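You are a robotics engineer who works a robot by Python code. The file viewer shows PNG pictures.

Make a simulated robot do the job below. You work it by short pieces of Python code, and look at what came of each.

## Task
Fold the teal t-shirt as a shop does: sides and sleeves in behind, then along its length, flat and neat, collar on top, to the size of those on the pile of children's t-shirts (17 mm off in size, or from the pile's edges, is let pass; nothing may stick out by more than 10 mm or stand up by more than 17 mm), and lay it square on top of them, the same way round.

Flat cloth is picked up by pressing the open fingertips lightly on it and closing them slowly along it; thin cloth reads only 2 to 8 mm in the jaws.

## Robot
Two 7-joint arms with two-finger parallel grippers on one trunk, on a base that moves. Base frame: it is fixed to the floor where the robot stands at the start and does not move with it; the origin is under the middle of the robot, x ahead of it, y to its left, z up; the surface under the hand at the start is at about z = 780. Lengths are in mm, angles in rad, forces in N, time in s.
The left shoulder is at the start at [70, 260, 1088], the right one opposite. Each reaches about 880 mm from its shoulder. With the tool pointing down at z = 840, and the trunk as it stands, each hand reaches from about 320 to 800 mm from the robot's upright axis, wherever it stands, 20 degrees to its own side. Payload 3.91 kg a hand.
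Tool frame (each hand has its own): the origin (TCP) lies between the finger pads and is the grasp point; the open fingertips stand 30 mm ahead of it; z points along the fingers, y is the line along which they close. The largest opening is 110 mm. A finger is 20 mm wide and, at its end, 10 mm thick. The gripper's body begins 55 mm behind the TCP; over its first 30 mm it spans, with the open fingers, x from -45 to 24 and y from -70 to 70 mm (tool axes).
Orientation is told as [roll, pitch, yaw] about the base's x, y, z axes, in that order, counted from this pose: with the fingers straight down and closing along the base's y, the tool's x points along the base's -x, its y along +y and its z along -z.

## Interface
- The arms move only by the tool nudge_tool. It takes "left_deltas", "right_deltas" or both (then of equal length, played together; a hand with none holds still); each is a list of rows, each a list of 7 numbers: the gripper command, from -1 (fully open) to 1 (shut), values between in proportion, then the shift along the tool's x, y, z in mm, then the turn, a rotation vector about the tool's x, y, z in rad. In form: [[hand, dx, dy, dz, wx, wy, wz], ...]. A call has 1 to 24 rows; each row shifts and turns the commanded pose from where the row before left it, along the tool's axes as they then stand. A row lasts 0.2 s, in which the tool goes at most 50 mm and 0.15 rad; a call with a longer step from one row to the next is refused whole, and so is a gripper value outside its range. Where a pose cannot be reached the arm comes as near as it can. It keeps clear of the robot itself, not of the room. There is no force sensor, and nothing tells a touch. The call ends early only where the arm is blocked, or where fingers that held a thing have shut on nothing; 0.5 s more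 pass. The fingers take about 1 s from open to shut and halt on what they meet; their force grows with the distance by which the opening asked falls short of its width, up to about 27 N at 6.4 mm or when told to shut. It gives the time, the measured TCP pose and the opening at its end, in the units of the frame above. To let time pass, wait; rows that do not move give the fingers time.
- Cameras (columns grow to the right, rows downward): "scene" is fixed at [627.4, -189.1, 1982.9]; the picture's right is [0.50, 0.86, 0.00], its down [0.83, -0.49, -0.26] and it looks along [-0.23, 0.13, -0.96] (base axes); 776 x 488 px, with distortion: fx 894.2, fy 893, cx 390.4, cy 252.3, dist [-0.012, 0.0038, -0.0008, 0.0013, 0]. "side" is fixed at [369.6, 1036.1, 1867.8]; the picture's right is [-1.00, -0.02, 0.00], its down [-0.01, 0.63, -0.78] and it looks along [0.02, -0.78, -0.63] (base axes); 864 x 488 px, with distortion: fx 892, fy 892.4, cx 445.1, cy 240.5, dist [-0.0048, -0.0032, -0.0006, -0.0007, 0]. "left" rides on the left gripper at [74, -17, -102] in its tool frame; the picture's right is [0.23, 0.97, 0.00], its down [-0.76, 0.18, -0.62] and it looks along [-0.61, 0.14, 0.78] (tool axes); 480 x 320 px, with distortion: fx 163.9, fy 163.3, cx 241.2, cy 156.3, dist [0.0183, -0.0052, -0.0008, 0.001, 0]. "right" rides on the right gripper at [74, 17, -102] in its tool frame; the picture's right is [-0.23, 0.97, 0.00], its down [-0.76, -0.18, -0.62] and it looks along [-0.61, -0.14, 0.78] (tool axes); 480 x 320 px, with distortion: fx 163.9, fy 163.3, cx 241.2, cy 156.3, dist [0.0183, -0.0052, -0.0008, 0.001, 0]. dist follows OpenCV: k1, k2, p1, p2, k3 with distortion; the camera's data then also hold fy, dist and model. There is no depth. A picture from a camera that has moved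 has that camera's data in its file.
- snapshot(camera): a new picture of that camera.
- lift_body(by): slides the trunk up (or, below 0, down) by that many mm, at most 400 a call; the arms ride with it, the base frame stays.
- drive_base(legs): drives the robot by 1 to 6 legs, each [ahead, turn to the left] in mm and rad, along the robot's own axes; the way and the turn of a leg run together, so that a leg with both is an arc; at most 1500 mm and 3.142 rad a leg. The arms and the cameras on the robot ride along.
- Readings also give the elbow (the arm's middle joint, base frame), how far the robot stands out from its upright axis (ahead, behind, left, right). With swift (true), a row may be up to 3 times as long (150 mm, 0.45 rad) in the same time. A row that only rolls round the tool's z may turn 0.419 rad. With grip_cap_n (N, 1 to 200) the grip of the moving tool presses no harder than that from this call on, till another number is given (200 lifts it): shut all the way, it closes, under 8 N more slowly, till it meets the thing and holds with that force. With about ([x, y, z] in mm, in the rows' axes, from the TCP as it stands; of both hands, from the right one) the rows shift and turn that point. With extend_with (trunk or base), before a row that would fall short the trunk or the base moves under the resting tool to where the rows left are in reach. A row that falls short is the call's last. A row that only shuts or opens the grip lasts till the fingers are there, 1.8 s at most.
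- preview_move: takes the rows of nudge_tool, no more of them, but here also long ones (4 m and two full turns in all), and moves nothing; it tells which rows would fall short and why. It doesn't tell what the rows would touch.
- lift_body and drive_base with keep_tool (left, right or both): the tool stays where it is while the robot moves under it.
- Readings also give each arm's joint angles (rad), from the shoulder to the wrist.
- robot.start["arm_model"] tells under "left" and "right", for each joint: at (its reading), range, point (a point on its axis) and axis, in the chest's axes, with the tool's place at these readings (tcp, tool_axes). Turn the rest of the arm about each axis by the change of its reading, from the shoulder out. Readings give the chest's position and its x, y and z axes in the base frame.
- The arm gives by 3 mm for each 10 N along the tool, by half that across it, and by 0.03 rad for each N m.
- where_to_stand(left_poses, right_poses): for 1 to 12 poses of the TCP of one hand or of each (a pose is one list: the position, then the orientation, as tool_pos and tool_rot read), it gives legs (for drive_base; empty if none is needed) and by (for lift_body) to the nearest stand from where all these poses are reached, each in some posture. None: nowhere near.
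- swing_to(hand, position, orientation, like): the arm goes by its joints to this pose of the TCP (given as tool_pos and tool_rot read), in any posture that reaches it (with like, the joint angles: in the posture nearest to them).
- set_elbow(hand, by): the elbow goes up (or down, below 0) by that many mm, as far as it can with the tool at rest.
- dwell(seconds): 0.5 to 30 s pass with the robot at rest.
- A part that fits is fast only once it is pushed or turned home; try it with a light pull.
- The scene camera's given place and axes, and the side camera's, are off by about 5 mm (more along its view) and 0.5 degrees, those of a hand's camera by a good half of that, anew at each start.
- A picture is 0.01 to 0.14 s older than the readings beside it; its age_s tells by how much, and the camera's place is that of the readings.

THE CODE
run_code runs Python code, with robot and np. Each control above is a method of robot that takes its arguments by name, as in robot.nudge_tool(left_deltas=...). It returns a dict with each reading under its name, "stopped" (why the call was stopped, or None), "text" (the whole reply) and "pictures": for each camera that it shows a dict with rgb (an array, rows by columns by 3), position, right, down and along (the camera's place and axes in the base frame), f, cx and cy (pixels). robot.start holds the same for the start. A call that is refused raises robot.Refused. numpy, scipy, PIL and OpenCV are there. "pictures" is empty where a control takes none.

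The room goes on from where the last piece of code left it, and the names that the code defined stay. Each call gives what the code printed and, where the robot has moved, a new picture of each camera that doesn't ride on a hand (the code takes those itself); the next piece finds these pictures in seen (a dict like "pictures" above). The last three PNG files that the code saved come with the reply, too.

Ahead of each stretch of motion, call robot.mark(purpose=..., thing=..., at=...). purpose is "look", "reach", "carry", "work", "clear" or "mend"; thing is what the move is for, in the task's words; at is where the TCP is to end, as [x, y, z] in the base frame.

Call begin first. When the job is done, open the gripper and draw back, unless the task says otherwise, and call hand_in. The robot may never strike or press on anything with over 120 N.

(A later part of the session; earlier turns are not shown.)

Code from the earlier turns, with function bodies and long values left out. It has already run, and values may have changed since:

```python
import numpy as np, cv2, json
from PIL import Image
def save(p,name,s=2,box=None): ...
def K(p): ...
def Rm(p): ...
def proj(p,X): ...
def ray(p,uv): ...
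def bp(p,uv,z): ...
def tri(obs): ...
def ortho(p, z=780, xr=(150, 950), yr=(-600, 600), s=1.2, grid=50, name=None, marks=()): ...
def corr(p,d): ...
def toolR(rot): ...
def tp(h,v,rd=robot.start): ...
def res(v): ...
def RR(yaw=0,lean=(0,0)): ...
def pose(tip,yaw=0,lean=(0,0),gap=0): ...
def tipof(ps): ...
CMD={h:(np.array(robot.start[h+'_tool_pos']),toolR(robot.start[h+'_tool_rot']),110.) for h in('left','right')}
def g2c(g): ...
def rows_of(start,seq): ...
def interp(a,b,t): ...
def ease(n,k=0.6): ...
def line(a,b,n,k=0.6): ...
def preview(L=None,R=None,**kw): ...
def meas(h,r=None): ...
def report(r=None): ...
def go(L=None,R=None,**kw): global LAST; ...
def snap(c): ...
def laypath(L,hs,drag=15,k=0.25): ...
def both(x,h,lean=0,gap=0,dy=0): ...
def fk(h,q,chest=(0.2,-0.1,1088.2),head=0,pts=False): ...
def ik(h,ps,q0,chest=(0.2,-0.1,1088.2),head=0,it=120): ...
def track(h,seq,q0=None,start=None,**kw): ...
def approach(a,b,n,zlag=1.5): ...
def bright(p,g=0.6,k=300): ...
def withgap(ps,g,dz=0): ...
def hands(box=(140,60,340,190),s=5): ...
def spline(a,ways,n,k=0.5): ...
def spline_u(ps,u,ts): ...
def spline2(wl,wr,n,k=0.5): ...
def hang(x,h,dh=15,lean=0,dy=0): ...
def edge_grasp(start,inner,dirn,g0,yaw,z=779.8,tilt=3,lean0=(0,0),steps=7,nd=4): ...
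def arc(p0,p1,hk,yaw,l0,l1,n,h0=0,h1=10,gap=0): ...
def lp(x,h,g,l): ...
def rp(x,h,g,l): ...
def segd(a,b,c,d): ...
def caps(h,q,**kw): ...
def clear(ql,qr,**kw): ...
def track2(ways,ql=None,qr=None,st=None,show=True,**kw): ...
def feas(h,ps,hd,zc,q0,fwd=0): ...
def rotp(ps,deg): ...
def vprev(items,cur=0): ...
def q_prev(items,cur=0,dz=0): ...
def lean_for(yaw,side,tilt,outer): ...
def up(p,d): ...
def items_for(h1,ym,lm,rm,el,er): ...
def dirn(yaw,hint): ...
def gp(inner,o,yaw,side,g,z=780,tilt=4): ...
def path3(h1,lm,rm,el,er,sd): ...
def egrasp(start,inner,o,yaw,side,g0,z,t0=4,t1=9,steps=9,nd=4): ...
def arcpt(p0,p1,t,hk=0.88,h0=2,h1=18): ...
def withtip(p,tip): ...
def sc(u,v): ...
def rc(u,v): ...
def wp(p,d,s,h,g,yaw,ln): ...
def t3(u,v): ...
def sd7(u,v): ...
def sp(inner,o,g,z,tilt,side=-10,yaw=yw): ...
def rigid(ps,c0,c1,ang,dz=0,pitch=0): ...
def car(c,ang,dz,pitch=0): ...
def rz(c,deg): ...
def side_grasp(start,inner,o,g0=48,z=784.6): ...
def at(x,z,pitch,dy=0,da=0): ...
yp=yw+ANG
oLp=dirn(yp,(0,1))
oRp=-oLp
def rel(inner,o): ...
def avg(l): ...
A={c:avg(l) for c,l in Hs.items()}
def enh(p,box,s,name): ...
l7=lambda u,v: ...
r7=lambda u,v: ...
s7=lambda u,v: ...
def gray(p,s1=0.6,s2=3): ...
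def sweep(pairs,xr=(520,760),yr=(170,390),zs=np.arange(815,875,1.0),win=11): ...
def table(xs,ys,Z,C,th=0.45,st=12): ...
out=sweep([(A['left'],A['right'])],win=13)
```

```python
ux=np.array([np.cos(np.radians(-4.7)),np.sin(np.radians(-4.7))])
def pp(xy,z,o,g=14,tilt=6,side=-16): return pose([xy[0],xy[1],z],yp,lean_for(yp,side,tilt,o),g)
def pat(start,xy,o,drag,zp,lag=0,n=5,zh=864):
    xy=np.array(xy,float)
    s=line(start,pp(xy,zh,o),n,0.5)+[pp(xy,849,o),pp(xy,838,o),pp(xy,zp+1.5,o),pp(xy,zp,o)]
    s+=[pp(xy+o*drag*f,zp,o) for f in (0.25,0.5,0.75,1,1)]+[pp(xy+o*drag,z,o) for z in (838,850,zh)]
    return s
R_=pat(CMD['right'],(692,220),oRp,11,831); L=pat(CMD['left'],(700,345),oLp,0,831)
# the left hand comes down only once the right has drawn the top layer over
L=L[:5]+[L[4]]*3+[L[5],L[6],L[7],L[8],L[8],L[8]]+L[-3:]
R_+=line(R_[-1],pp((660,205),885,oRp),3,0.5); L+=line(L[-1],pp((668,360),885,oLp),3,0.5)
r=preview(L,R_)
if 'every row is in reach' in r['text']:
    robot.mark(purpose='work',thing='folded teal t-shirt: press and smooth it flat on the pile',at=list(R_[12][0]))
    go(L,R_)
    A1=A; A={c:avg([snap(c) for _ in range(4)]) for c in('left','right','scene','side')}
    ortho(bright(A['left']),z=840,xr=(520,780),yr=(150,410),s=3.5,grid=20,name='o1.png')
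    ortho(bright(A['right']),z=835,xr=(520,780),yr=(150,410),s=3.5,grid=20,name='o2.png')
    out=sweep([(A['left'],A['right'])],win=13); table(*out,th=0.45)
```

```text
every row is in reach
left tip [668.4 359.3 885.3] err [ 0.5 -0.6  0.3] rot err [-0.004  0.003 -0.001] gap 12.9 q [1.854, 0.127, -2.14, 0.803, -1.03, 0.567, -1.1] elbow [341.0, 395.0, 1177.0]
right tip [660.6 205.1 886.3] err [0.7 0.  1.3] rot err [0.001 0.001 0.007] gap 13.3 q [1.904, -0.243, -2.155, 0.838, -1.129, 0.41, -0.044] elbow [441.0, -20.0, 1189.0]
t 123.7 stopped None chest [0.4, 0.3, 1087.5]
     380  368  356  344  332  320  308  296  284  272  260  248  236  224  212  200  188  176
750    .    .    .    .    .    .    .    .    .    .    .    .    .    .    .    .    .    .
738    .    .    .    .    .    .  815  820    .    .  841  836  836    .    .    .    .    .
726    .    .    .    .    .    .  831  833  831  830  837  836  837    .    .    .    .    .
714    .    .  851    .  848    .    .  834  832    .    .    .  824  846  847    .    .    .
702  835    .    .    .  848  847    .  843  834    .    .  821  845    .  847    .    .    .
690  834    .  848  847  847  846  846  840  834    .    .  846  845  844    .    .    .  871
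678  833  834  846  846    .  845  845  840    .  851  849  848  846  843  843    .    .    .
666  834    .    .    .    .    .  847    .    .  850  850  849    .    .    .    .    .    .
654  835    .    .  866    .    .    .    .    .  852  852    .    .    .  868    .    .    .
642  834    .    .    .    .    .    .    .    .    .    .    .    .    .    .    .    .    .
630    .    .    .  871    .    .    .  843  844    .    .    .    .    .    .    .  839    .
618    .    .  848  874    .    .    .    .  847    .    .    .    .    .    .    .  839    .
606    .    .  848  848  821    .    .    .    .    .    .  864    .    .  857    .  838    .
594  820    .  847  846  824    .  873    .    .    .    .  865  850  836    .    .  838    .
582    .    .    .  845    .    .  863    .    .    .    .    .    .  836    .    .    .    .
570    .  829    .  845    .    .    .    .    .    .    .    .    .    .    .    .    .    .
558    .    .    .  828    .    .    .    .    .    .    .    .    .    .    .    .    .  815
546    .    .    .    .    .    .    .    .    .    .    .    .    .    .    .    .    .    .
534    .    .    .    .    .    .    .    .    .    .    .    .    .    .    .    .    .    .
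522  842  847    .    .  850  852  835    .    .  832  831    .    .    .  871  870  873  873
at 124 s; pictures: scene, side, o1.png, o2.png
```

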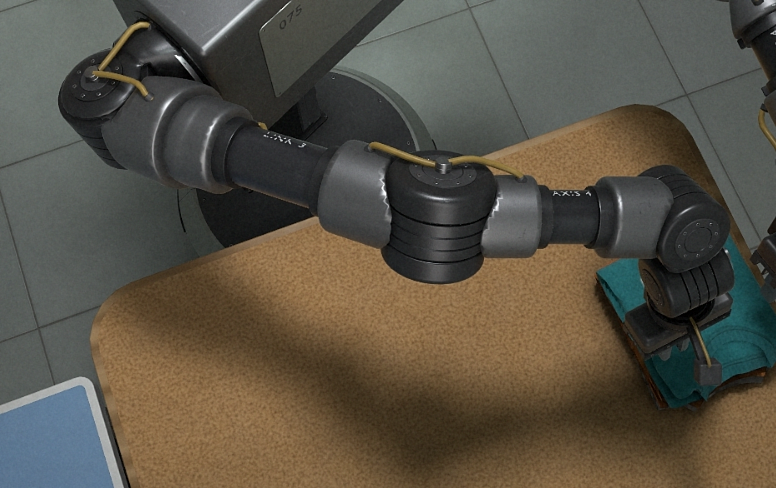

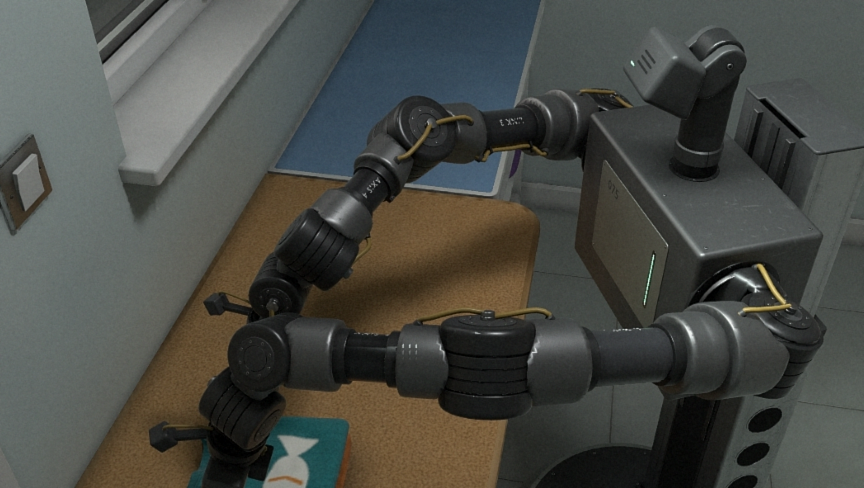

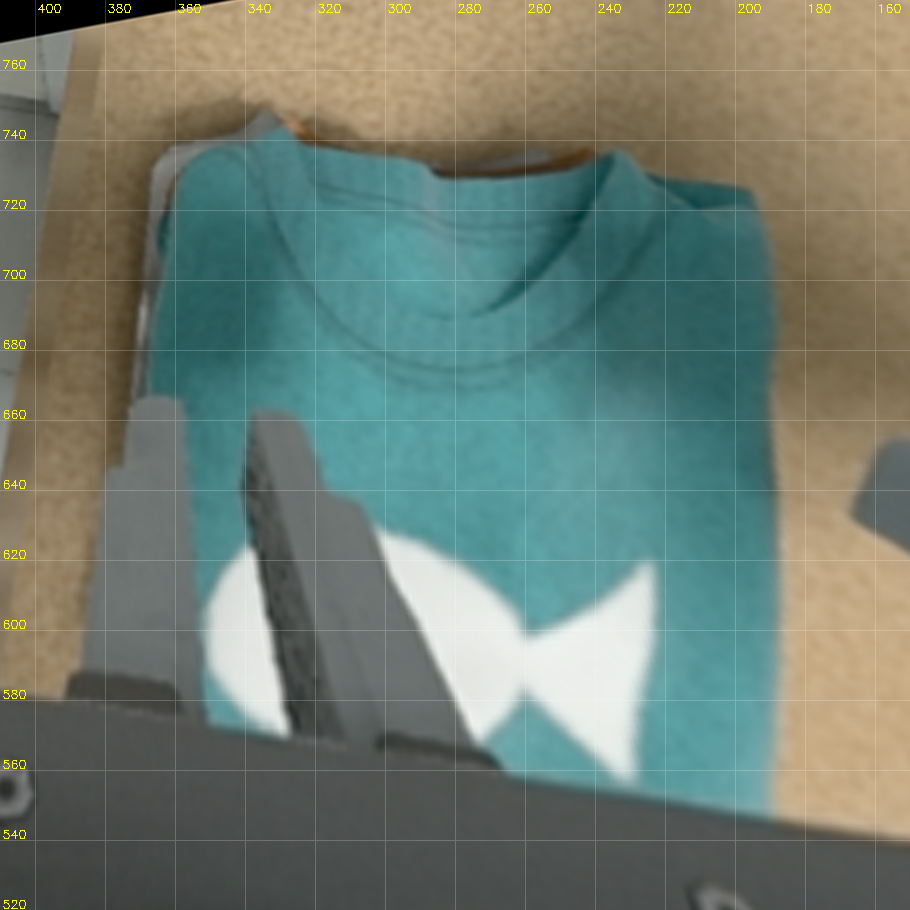

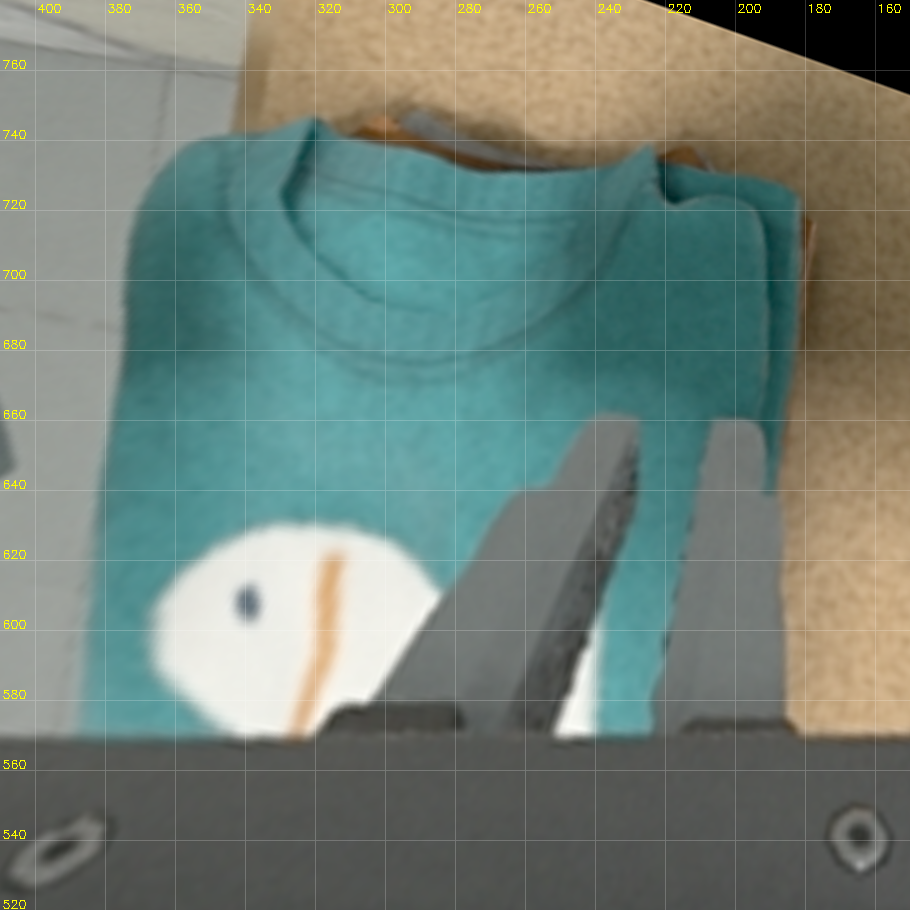

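```python
A={c:avg([snap(c) for _ in range(4)]) for c in ('left','right','scene','side')}
im=np.vstack([np.hstack([cv2.resize(np.asarray(bright(A['left'])['rgb'] if isinstance(bright(A['left']),dict) else bright(A['left']),np.uint8),None,fx=1.6,fy=1.6,interpolation=cv2.INTER_CUBIC),cv2.resize(np.asarray(bright(A['right'])['rgb'] if isinstance(bright(A['right']),dict) else bright(A['right']),np.uint8),None,fx=1.6,fy=1.6,interpolation=cv2.INTER_CUBIC)])])
Image.fromarray(im).save('hands.png')
Image.fromarray(np.asarray(A['scene']['rgb'],np.uint8)).resize((1552,976),Image.BICUBIC).save('scene.png')
Image.fromarray(np.asarray(A['side']['rgb'],np.uint8)).resize((1728,976),Image.BICUBIC).save('side.png')
table(*sweep([(A['left'],A['right'])],win=13))
```

```text
380  368  356  344  332  320  308  296  284  272  260  248  236  224  212  200  188  176
750    .  815    .    .    .    .    .    .    .    .    .    .    .    .    .    .    .    .
738    .    .    .    .    .    .  820  825    .    .  842  836  836    .    .    .    .    .
726    .    .    .    .    .  830  831  833  831  830  837  836  837    .    .    .    .    .
714    .    .  851    .  848    .    .  834  832    .    .    .  824  846  847    .    .    .
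702  835    .    .    .  848  847    .  843    .    .    .  821  845  846  847    .    .    .
690  834    .    .  846  846  846  846  840  840    .    .  846  846    .    .    .    .  871
678  833  834    .    .    .  845  845  840    .  851  849  848  846  843  843    .    .    .
666  834    .    .  865    .  865  847    .    .  850  850  850    .    .    .    .    .    .
654  835    .  866  866  865    .    .    .    .  852  852    .    .    .  868    .    .    .
642  833    .    .    .    .    .    .    .    .    .    .    .    .    .    .    .    .    .
630  833    .    .  871    .    .    .  843  844    .    .    .    .    .    .    .  839    .
618    .    .  848  874    .    .    .    .  847    .    .    .    .    .    .    .  839    .
606    .    .  848  848  821    .    .    .    .    .    .  864    .  835  835    .  838    .
594  820    .  847  846  823    .  873    .    .    .    .  865  850  836  836    .  838    .
582    .    .    .  845    .    .  864    .    .    .    .    .    .  836    .    .    .    .
570    .  829    .  845    .    .    .    .    .    .    .    .    .    .    .    .    .    .
558    .    .    .  827    .    .    .    .    .    .    .    .    .    .    .    .    .  816
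546    .    .    .    .    .    .    .    .    .    .    .    .    .    .    .    .    .    .
534    .    .    .    .    .    .    .    .    .    .    .    .    .    .    .    .    .    .
522  846  831  832  841  844    .  855  854    .    .    .    .    .    .  872  872  871  874
at 124 s; pictures: hands.png, scene.png, side.png
```

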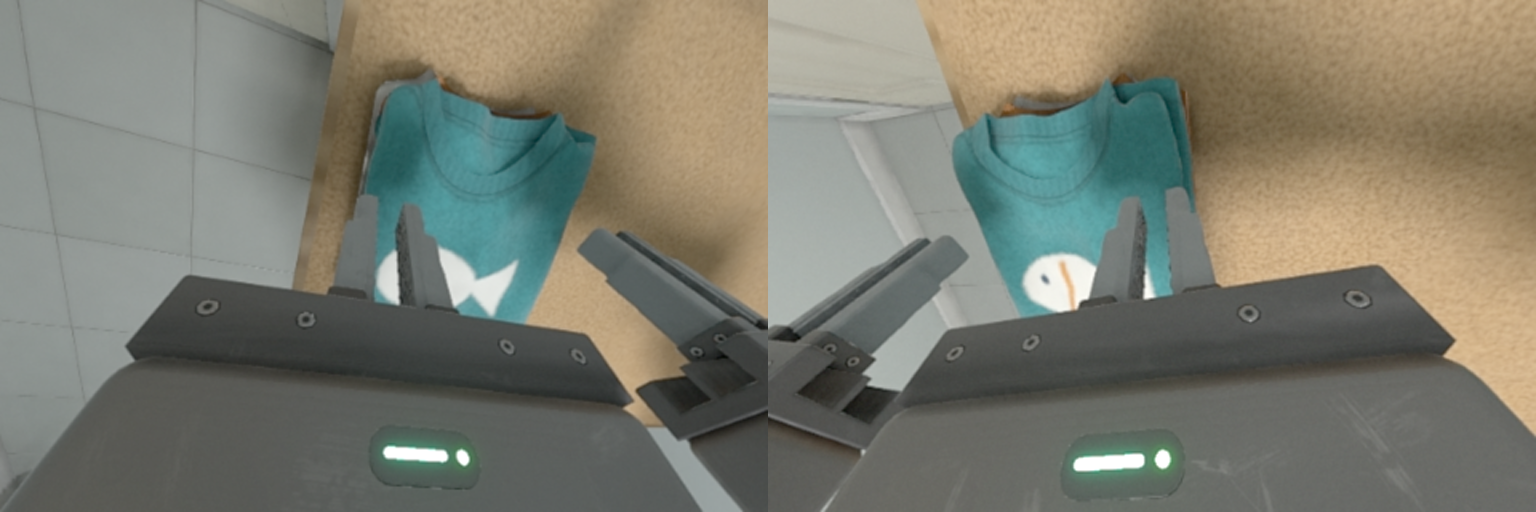

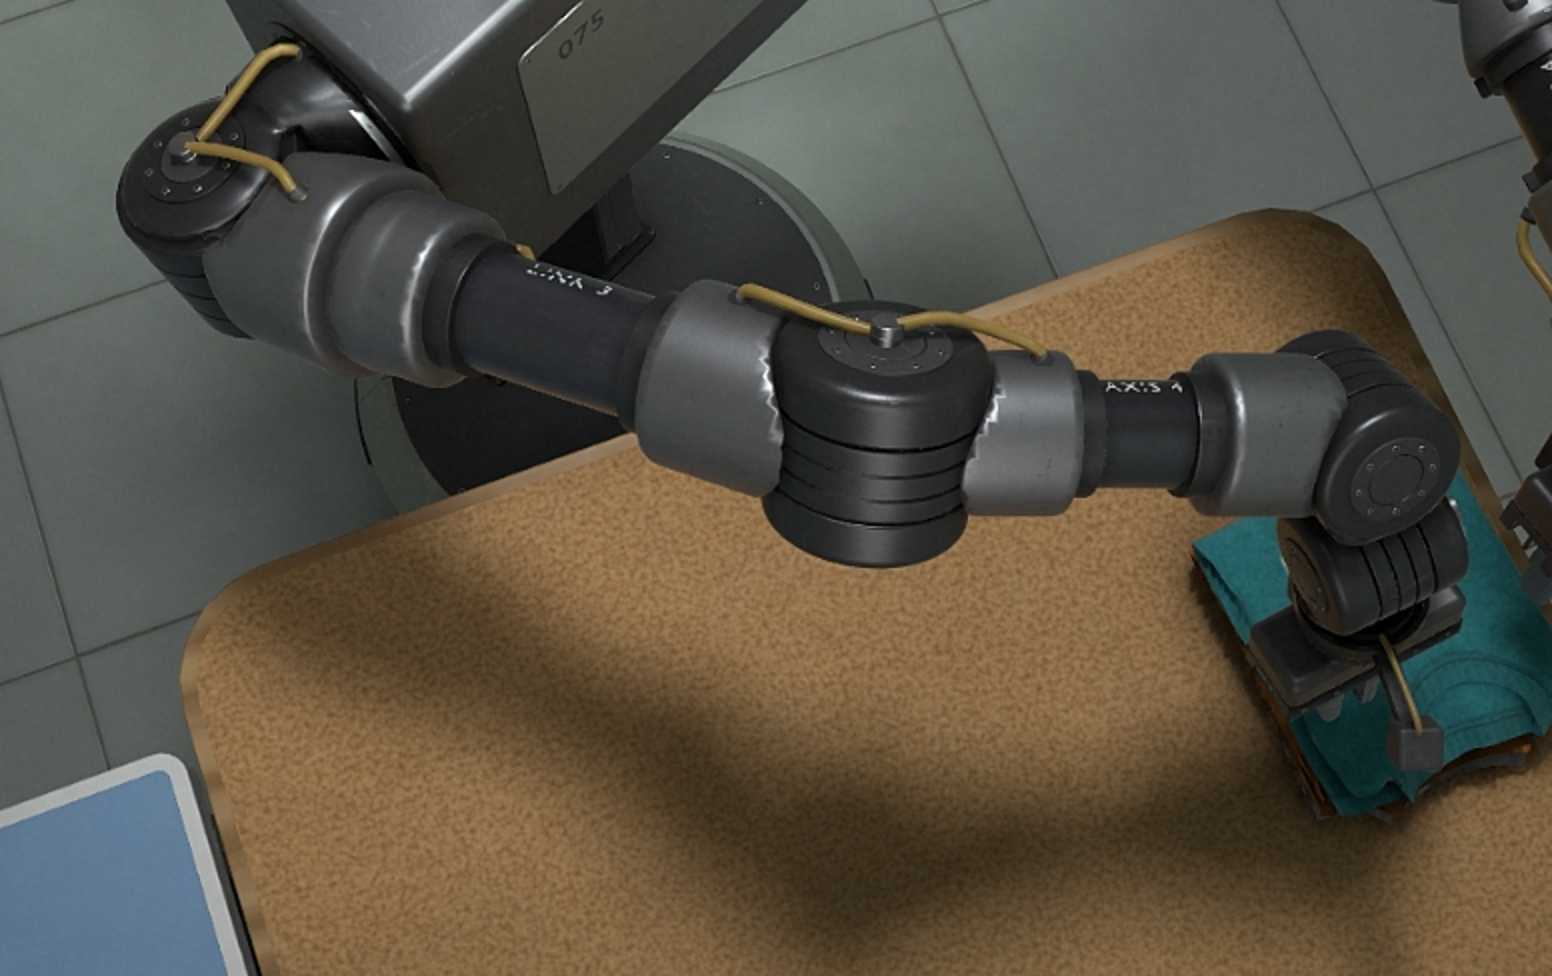

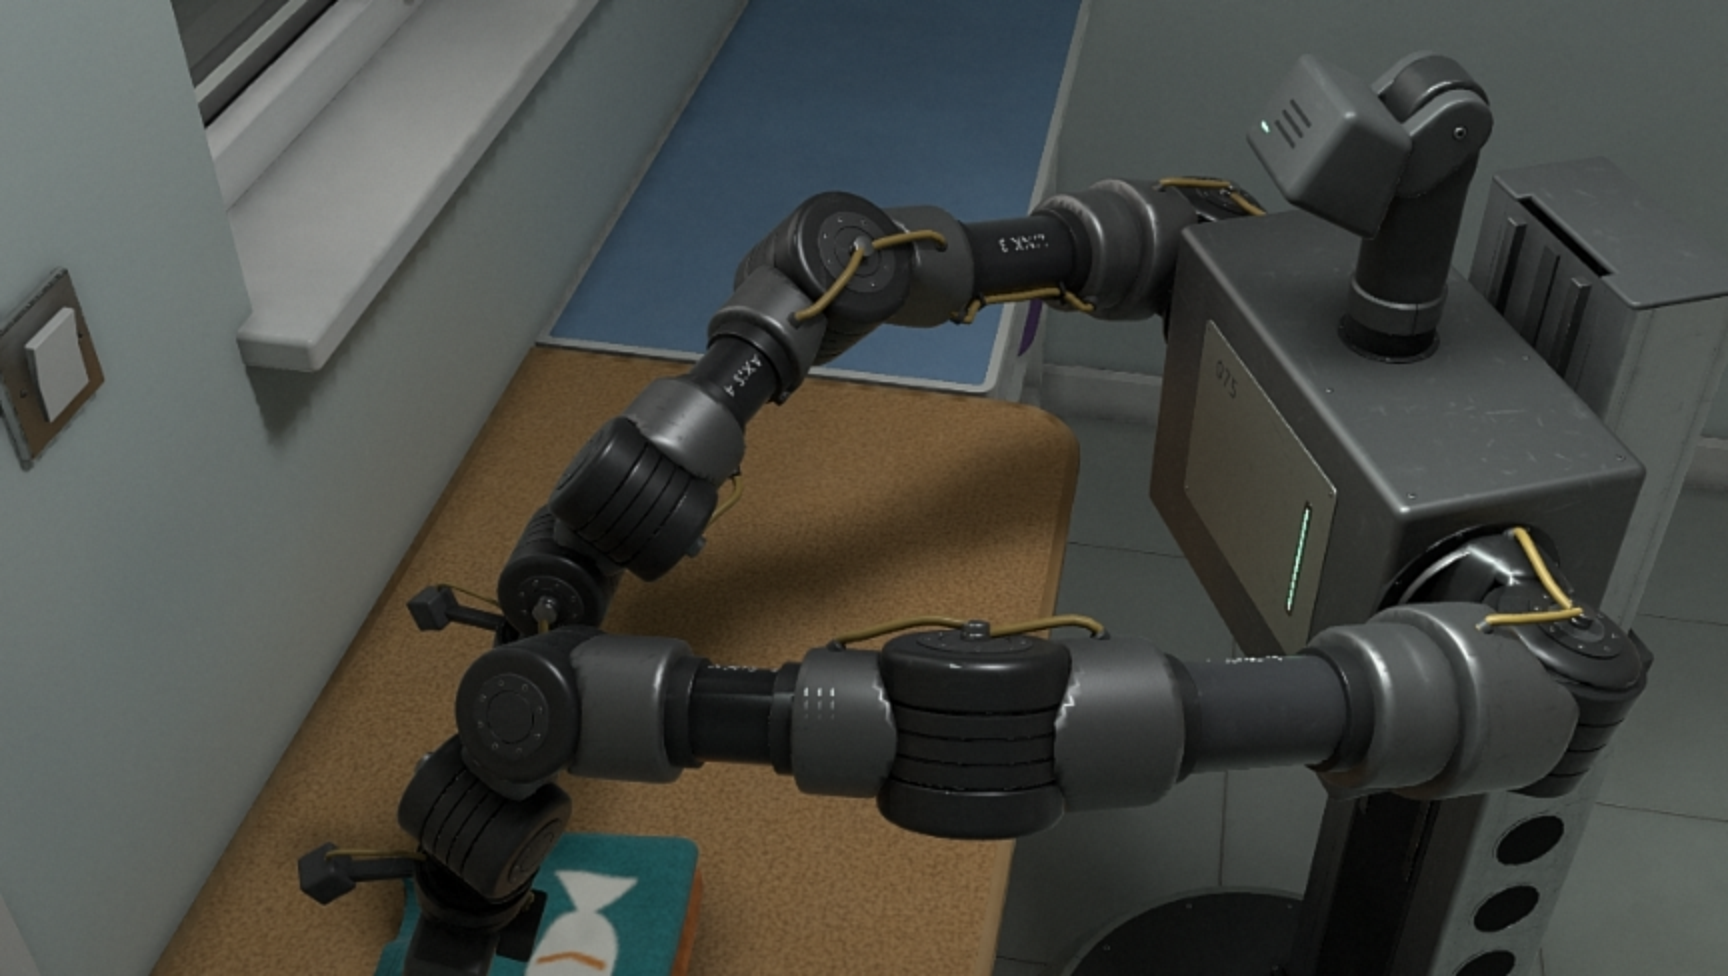

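```python
S=avg([snap('scene') for _ in range(10)])
b=bright(S)
b=b if isinstance(b,dict) else dict(S,rgb=b)
ortho(b,z=838,xr=(500,780),yr=(150,400),s=4,grid=20,name='o_scene.png')
Sd=avg([snap('side') for _ in range(10)])
b2=bright(Sd); b2=b2 if isinstance(b2,dict) else dict(Sd,rgb=b2)
ortho(b2,z=845,xr=(500,780),yr=(150,400),s=4,grid=20,name='o_side.png')
b3=bright(A['right']); b3=b3 if isinstance(b3,dict) else dict(A['right'],rgb=b3)
ortho(b3,z=840,xr=(500,780),yr=(150,400),s=4,grid=20,name='o_right.png')
print(oLp,oRp,yp)
```

```text
[0.08193851 0.99663739] [-0.08193851 -0.99663739] 175.3
at 124 s; pictures: o_scene.png, o_side.png, o_right.png
```

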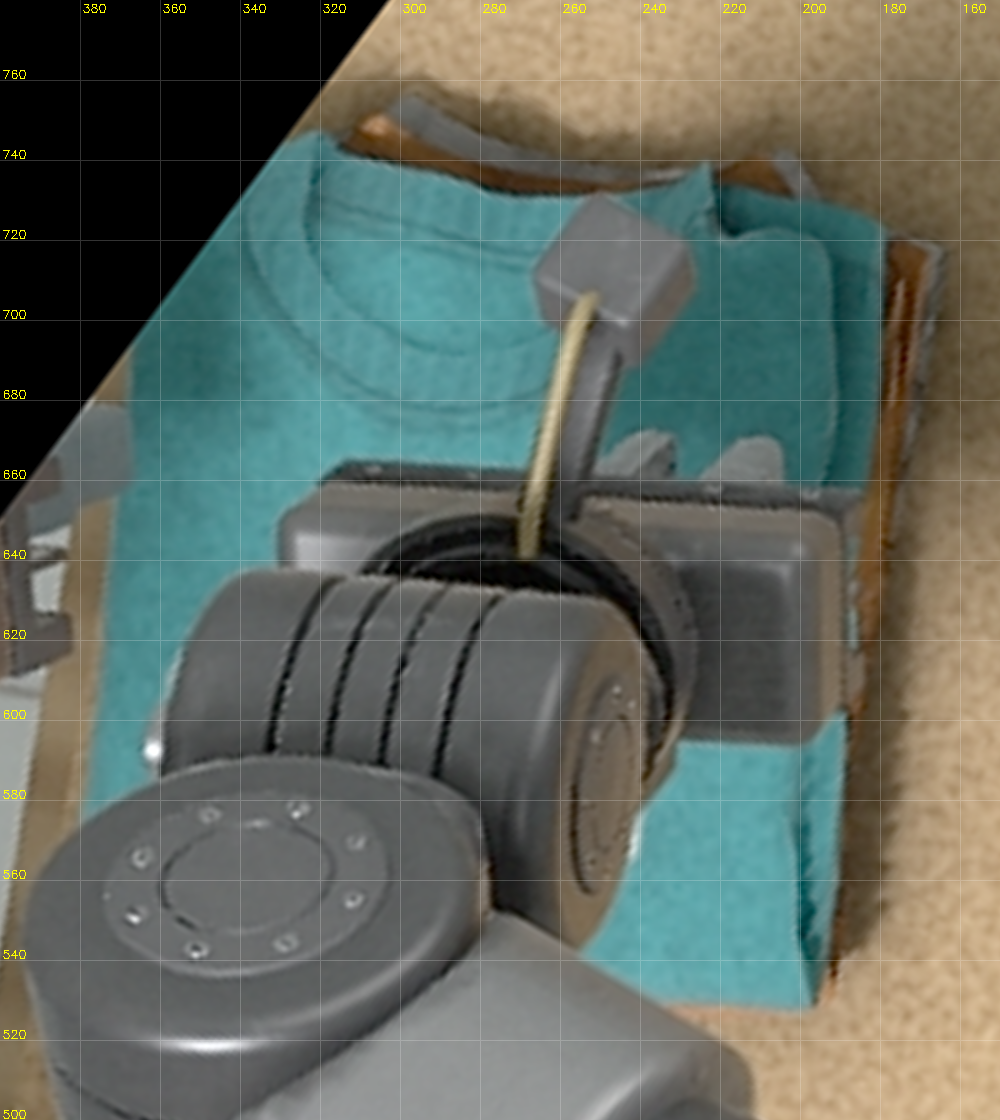

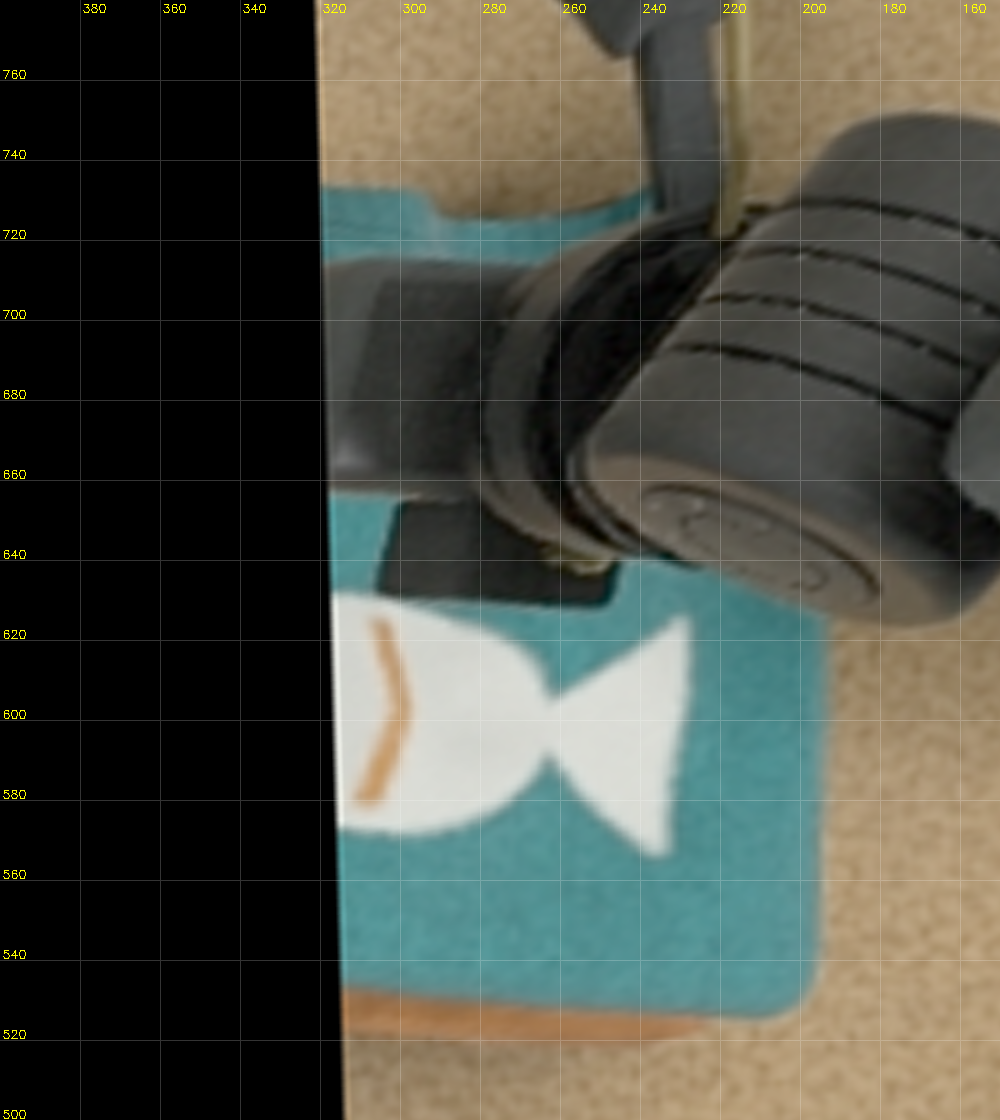

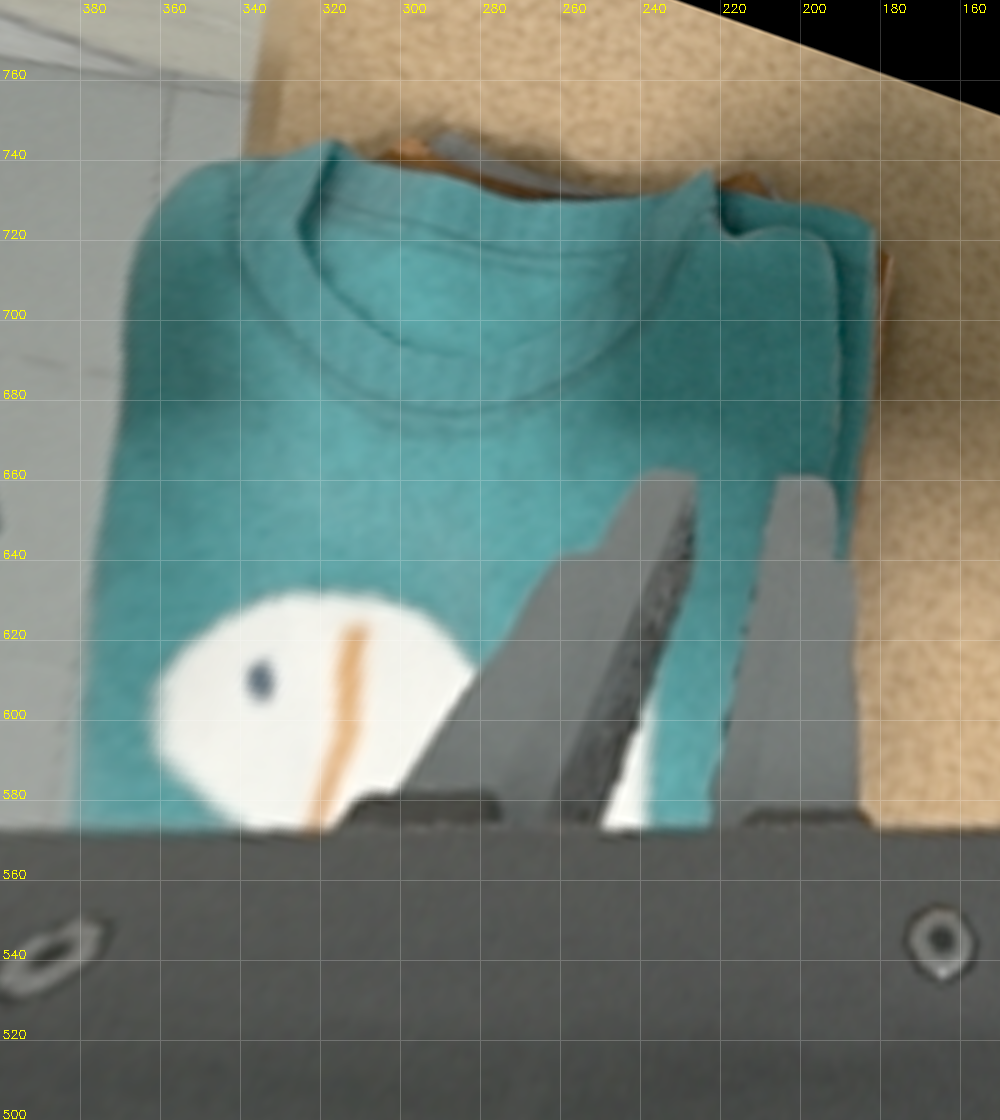

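```python
xl=(630,354); xr_=(622,229)
L=pat(CMD['left'],xl,oLp,0,832,n=3)
R=pat(CMD['right'],xr_,oRp,9,832,n=3)
L+=line(L[-1],pp((590,365),895,oLp),3,0.5)
R+=line(R[-1],pp((582,208),895,oRp),3,0.5)
r=preview(L,R)
if 'every row is in reach' in r['text']:
    robot.mark(purpose='work',thing='teal t-shirt (smooth it flat on the pile)',at=[float(v) for v in R[8][0]])
    go(L,R)
    A={c:avg([snap(c) for _ in range(5)]) for c in ('left','right','scene','side')}
    def B(p):
        b=bright(p); return b if isinstance(b,dict) else dict(p,rgb=b)
    im=np.hstack([cv2.resize(np.asarray(B(A[c])['rgb'],np.uint8),None,fx=1.6,fy=1.6,interpolation=cv2.INTER_CUBIC) for c in ('left','right')])
    Image.fromarray(im).save('hands.png')
    ortho(B(A['right']),z=840,xr=(500,780),yr=(150,400),s=4,grid=20,name='o_right.png')
    ortho(B(A['scene']),z=838,xr=(500,780),yr=(150,400),s=4,grid=20,name='o_scene.png')
    table(*sweep([(A['left'],A['right'])],win=13))
```

```text
every row is in reach
left tip [589.9 364.  895.4] err [-0.  -0.9  0.4] rot err [-0.004  0.002 -0.001] gap 12.9 q [1.925, 0.401, -1.97, 1.346, -1.086, 0.309, -0.923] elbow [287.0, 482.0, 1201.0]
right tip [582.  207.4 896.6] err [-0.  -0.7  1.6] rot err [ 0.002 -0.     0.007] gap 13.3 q [1.965, -0.162, -1.958, 1.23, -1.216, 0.22, 0.204] elbow [447.0, -47.0, 1218.0]
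t 127.7 stopped None chest [-0.4, 0.2, 1087.5]
     380  368  356  344  332  320  308  296  284  272  260  248  236  224  212  200  188  176
750    .    .    .    .    .    .    .    .    .    .    .    .    .    .    .    .    .    .
738    .    .    .    .    .    .    .    .    .    .    .    .    .    .    .    .    .    .
726    .    .    .    .    .    .    .    .    .    .    .    .    .    .    .    .    .    .
714    .    .    .    .    .    .    .    .    .    .    .    .    .    .    .    .    .    .
702    .    .    .    .    .    .    .    .    .    .  824  824    .    .    .    .    .    .
690    .    .    .    .    .  845    .  840    .    .    .  847    .    .    .    .    .    .
678    .    .    .    .    .    .    .    .    .    .  849  848    .    .    .    .    .    .
666    .    .    .    .    .    .    .    .    .    .  850  849    .    .  844  844    .    .
654    .    .    .    .    .    .    .    .    .  851  851    .    .    .    .    .    .    .
642  832    .    .    .    .    .    .    .    .    .  851    .    .    .    .    .    .    .
630  832    .  844  843  845  848  822  835  841    .    .  847  845    .    .    .    .    .
618  841    .  844  844  843  845  847  846  844  846  847  847  847  847    .    .  841    .
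606  832    .  845  844  843  821  849  849  847  846  847  847  848  848  848    .  841    .
594    .    .  846  845    .  851  851  851  850  848  847  847  848  848    .    .  842    .
582    .    .    .    .  852  850  851  852  852  850  846  846    .  873    .    .  841    .
570  848    .    .  857    .  849  851  856  853    .  820  821    .  873  828    .  842    .
558  847    .    .    .    .    .    .    .    .    .    .    .    .  874    .    .  842    .
546    .    .    .    .    .    .  831    .    .    .    .    .    .    .    .    .  840    .
534    .    .    .    .    .    .    .    .    .    .    .    .    .    .    .    .    .  849
522    .    .  851    .    .    .    .    .    .    .    .    .    .    .    .    .    .  848
at 128 s; pictures: scene, side, hands.png, o_right.png, o_scene.png
```

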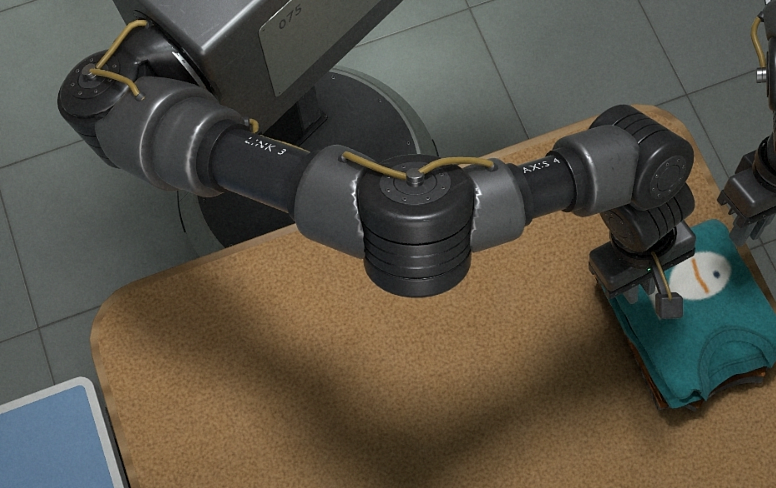

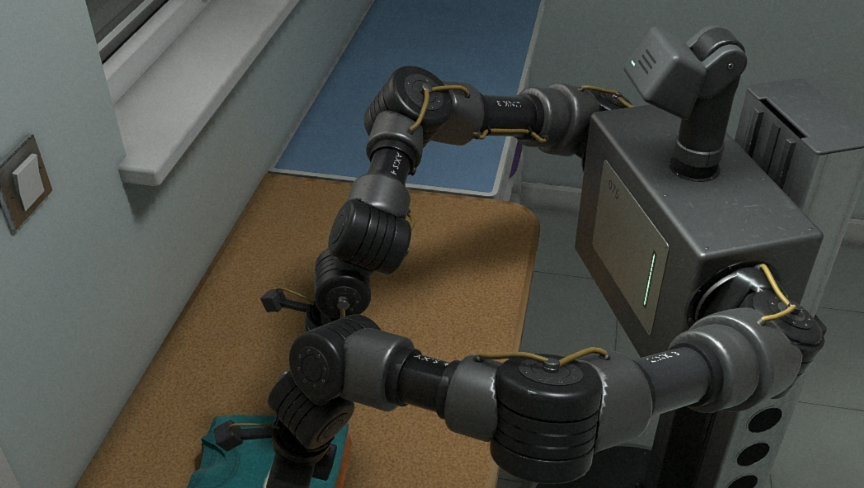

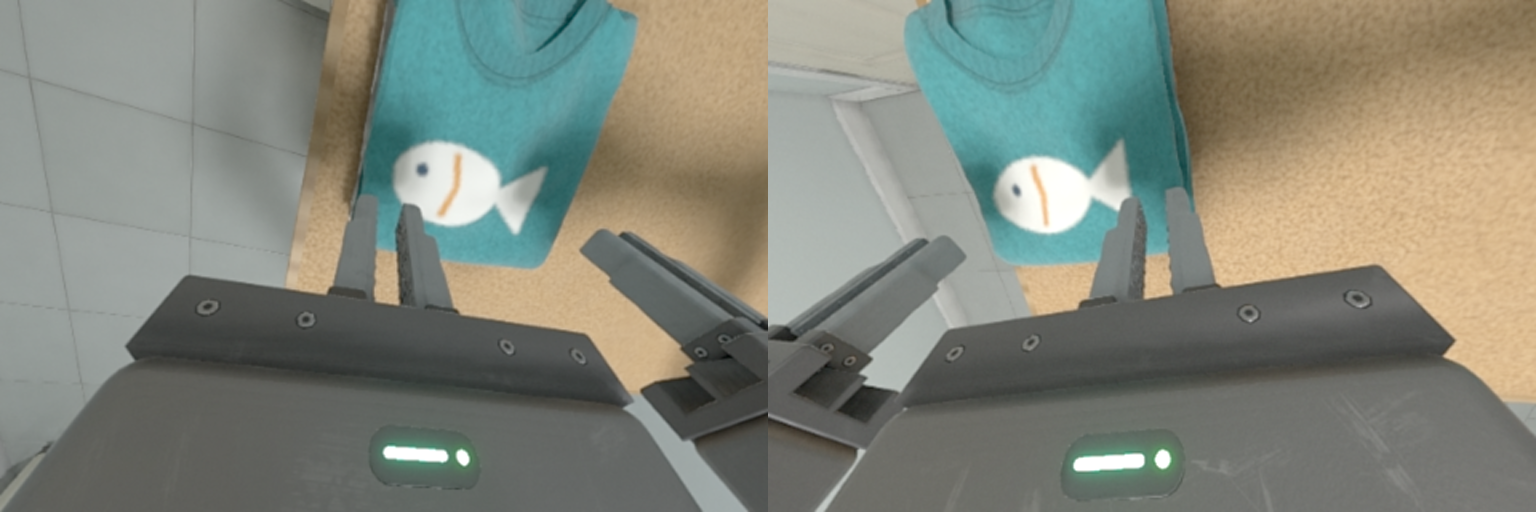

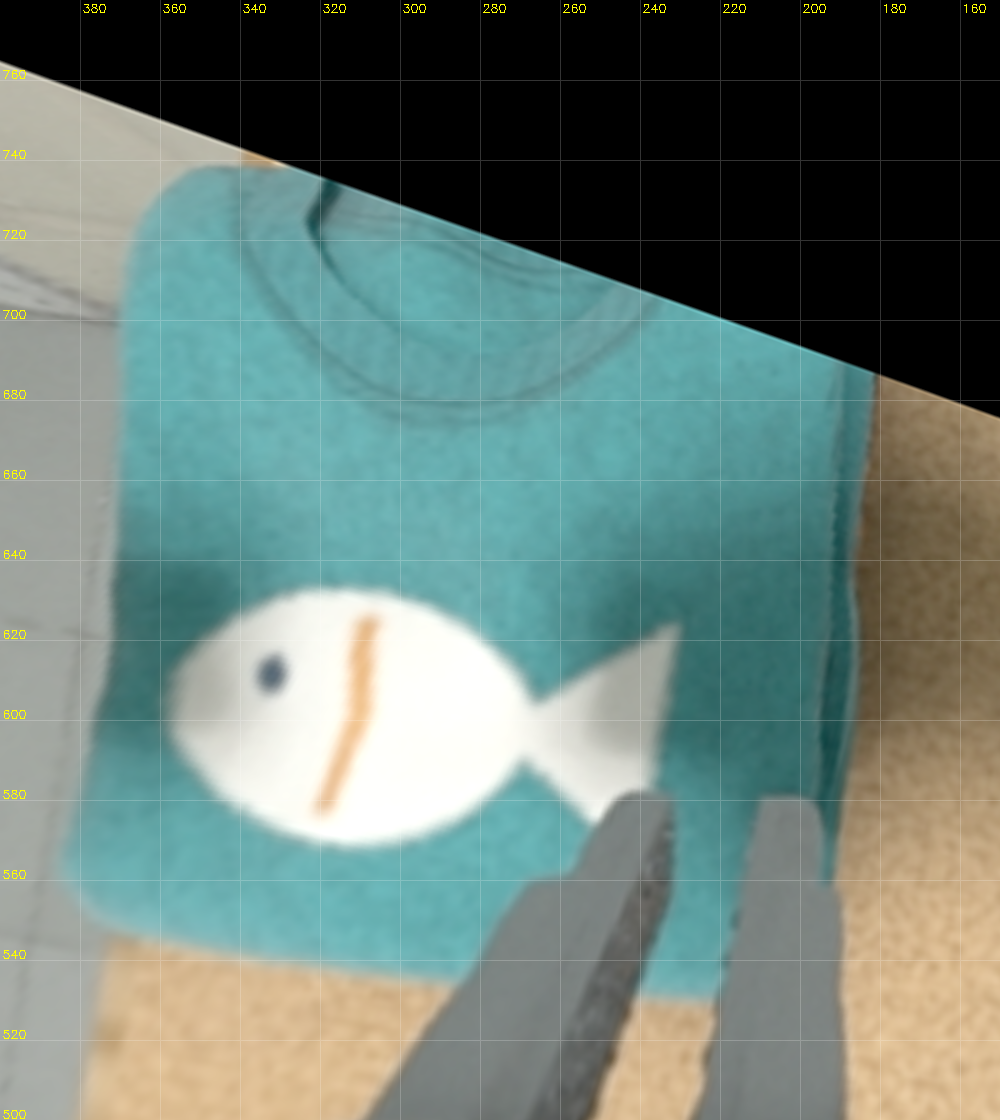

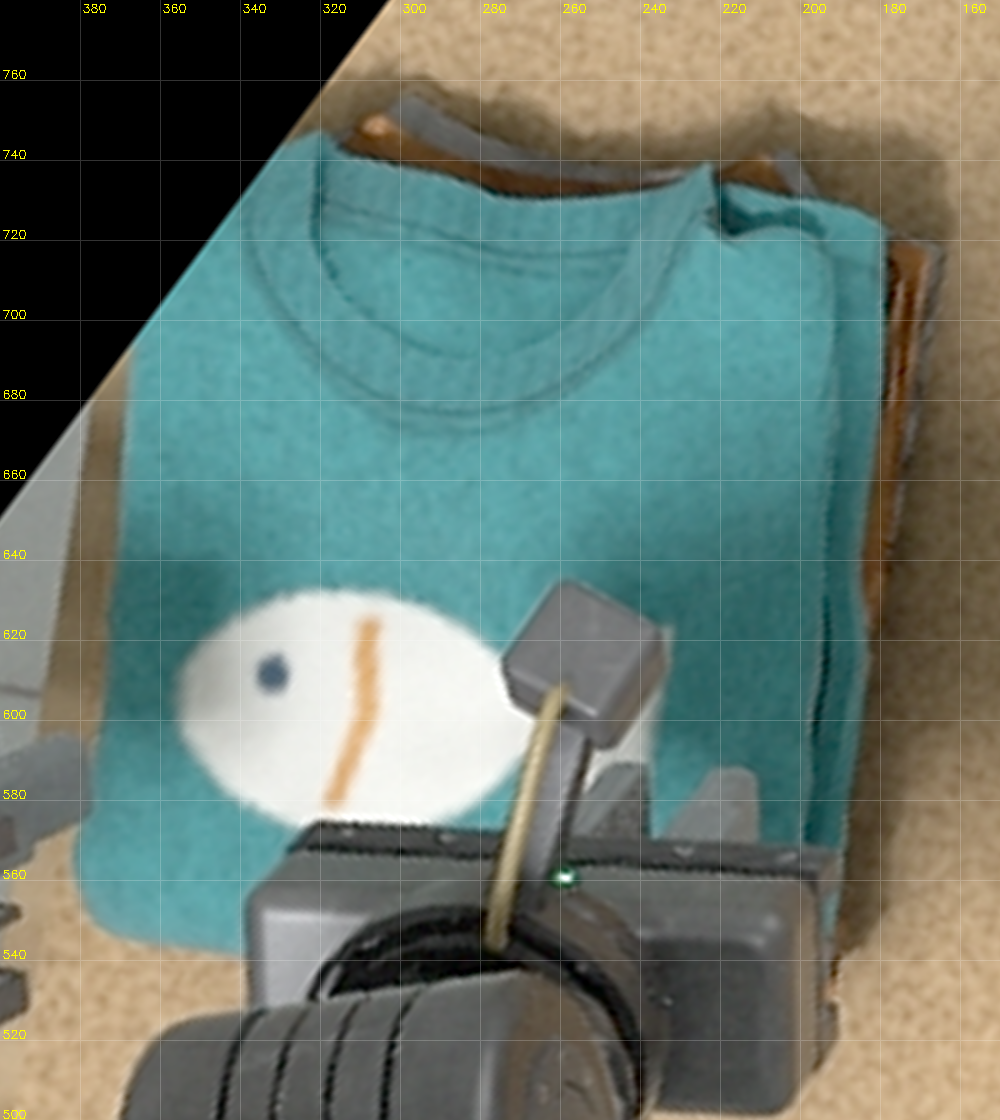

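```python
A={c:avg([snap(c) for _ in range(12)]) for c in ('left','right','scene','side')}
print('left/right');table(*sweep([(A['left'],A['right'])],xr=(520,680),win=17),th=0.35,st=10)
print('left/scene');table(*sweep([(A['left'],A['scene'])],xr=(520,680),win=17),th=0.35,st=10)
print('right/scene');table(*sweep([(A['right'],A['scene'])],xr=(520,680),win=17),th=0.35,st=10)
ortho(B(A['left']),z=840,xr=(500,780),yr=(150,400),s=4,grid=20,name='o_left.png')
c=np.asarray(B(A['left'])['rgb'],np.uint8)[0:190,190:420]
Image.fromarray(cv2.resize(c,None,fx=5,fy=5,interpolation=cv2.INTER_CUBIC)).save('zl.png')
c=np.asarray(B(A['right'])['rgb'],np.uint8)[0:190,70:300]
Image.fromarray(cv2.resize(c,None,fx=5,fy=5,interpolation=cv2.INTER_CUBIC)).save('zr.png')
```

```text
left/right
     380  370  360  350  340  330  320  310  300  290  280  270  260  250  240  230  220  210  200  190  180
670    .    .    .    .    .    .    .    .    .    .    .  851  850  849  848    .  843  843  844  843    .
660    .    .    .  855  856    .    .    .    .    .    .  850  850  849    .    .    .    .    .    .    .
650  832    .    .  855    .    .    .    .    .    .    .  851  851  850    .    .    .    .    .    .    .
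640  832  832    .  843  842    .  848  849  832    .    .    .  851    .    .  844    .    .    .    .    .
630  832  832    .  844  844  845  847  846  834  838  843  849    .  847  846  845    .    .    .    .  841
620  841  841  843  844  844  843  846  847  846  844  845  846  847  847  847  847  847  848    .  841  841
610  832    .  845  845  844  843  845  848  848  848  846  846  847  847  848  848  848  848    .  834  841
600  832  847  846  845  844  843  850  850  850  850  847  847  847  847  848  848  848  850    .  842    .
590  841  848  847  846  845  851  851  851  851  851  850  848  847  847  848  848  849    .    .  842    .
580  848    .    .    .    .  850  850  851  851  852  851  849  847  846  847  848  873    .    .  841    .
570  848    .    .    .  857    .  850  851  852  854  853    .  847  820    .  873  873  828    .  842    .
560  847    .    .    .    .    .    .  853  854  855    .    .    .    .    .  874  874    .    .  842    .
550  847    .    .    .    .    .  830  831    .    .    .    .    .    .    .    .  874    .    .  841    .
540  848    .    .    .    .    .    .    .    .    .    .    .    .    .    .    .    .    .    .  839    .
530  849    .    .    .    .    .    .    .    .    .    .    .    .    .    .    .    .    .    .    .    .
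left/scene
     380  370  360  350  340  330  320  310  300  290  280  270  260  250  240  230  220  210  200  190  180
670    .  842  843  843    .    .  844  844  844  841    .  833  850  849  848    .  843  844  844    .    .
660  842  842  843  842    .    .    .    .  847    .    .  850  850  850    .    .    .  844  844    .    .
650  844  842  842    .    .    .    .    .    .    .    .  851  851  850    .    .    .    .    .    .    .
640  845    .    .  841  840  849  851  842  832    .    .    .    .    .    .    .    .    .    .    .  839
630  846    .    .  843  843  847  847  832  833  841  842    .    .    .    .    .    .    .    .    .  839
620  847    .  843  844  844  843  845  846  846  844  845  848    .    .    .    .    .    .    .    .    .
610  848    .  844  844  843  843  846  848  848  848  848  849  849    .    .    .    .    .    .    .    .
600  847  847  845  844  844  843  849  850  850  850  849  849  849    .    .  848  848  816    .    .    .
590    .    .  845  844  843  859  851  851  851  851  850  849    .    .    .    .  849  815  815    .  829
580    .    .    .    .  861  860    .  869  865  852  851  850    .    .    .    .  825  815  815  843  830
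570    .    .  829    .  861    .    .    .    .    .    .    .    .    .    .    .    .    .    .  844  832
560    .    .    .    .    .    .    .    .    .    .    .    .    .    .    .    .    .    .    .  844  832
550    .    .    .    .    .    .    .    .    .    .    .    .    .    .    .    .    .    .    .    .    .
540    .    .    .    .    .    .    .    .    .    .    .    .    .    .    .    .    .    .    .    .    .
530    .    .    .    .    .    .    .    .    .    .    .    .    .    .    .    .    .    .    .    .  823
right/scene
     380  370  360  350  340  330  320  310  300  290  280  270  260  250  240  230  220  210  200  190  180
670    .  845  846  845  844  845  845  847  848  848  849  849  849  849  849  847  846  846  845  835  831
660    .    .  846  845  844  844  845  846  848  849  850  850  851  850  849  847  846  846  846  838  834
650    .    .  847  844  843  843  844  845  847  848  850  851  851  851  849  846  846  847  846  839  836
640    .    .  846  843  843  842  843  844  845  847  849  851  851  850  847  846  847  848  847  840  836
630    .    .  843  843  842  842  843  845  845  847  850  852  852    .  843  845  848  850  848    .  833
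620    .    .  842  843  843  843  845  847  847  848  852  867    .    .    .    .  848  851  847    .  832
610    .    .  845  845  844  844  846  848  849  850  854  865    .    .    .  838  848  851  847  840  833
600    .    .  846  847  846  845  848  850  850  851  855  864    .    .  836  843  850  851  848  843  835
590    .    .  848  848  848  848  850  851  851  852  855  864  874    .    .  845  849  850  848  847    .
580    .    .  850  849  848  849  851  853  854  857  862  865    .    .    .    .    .    .    .  850    .
570    .    .  850  850  850  850  852  857  865  869  865    .    .    .    .    .    .    .    .    .    .
560    .    .  850  851  852    .    .    .    .    .    .    .    .    .    .    .    .    .    .    .    .
550    .    .  850  851    .    .    .    .    .    .    .    .    .    .    .    .    .    .    .    .    .
540    .    .    .    .    .    .    .    .    .    .    .    .    .    .    .    .    .    .    .    .    .
530    .    .    .    .    .    .    .    .    .    .    .    .    .    .    .    .    .    .    .  844  847
at 128 s; pictures: o_left.png, zl.png, zr.png
```

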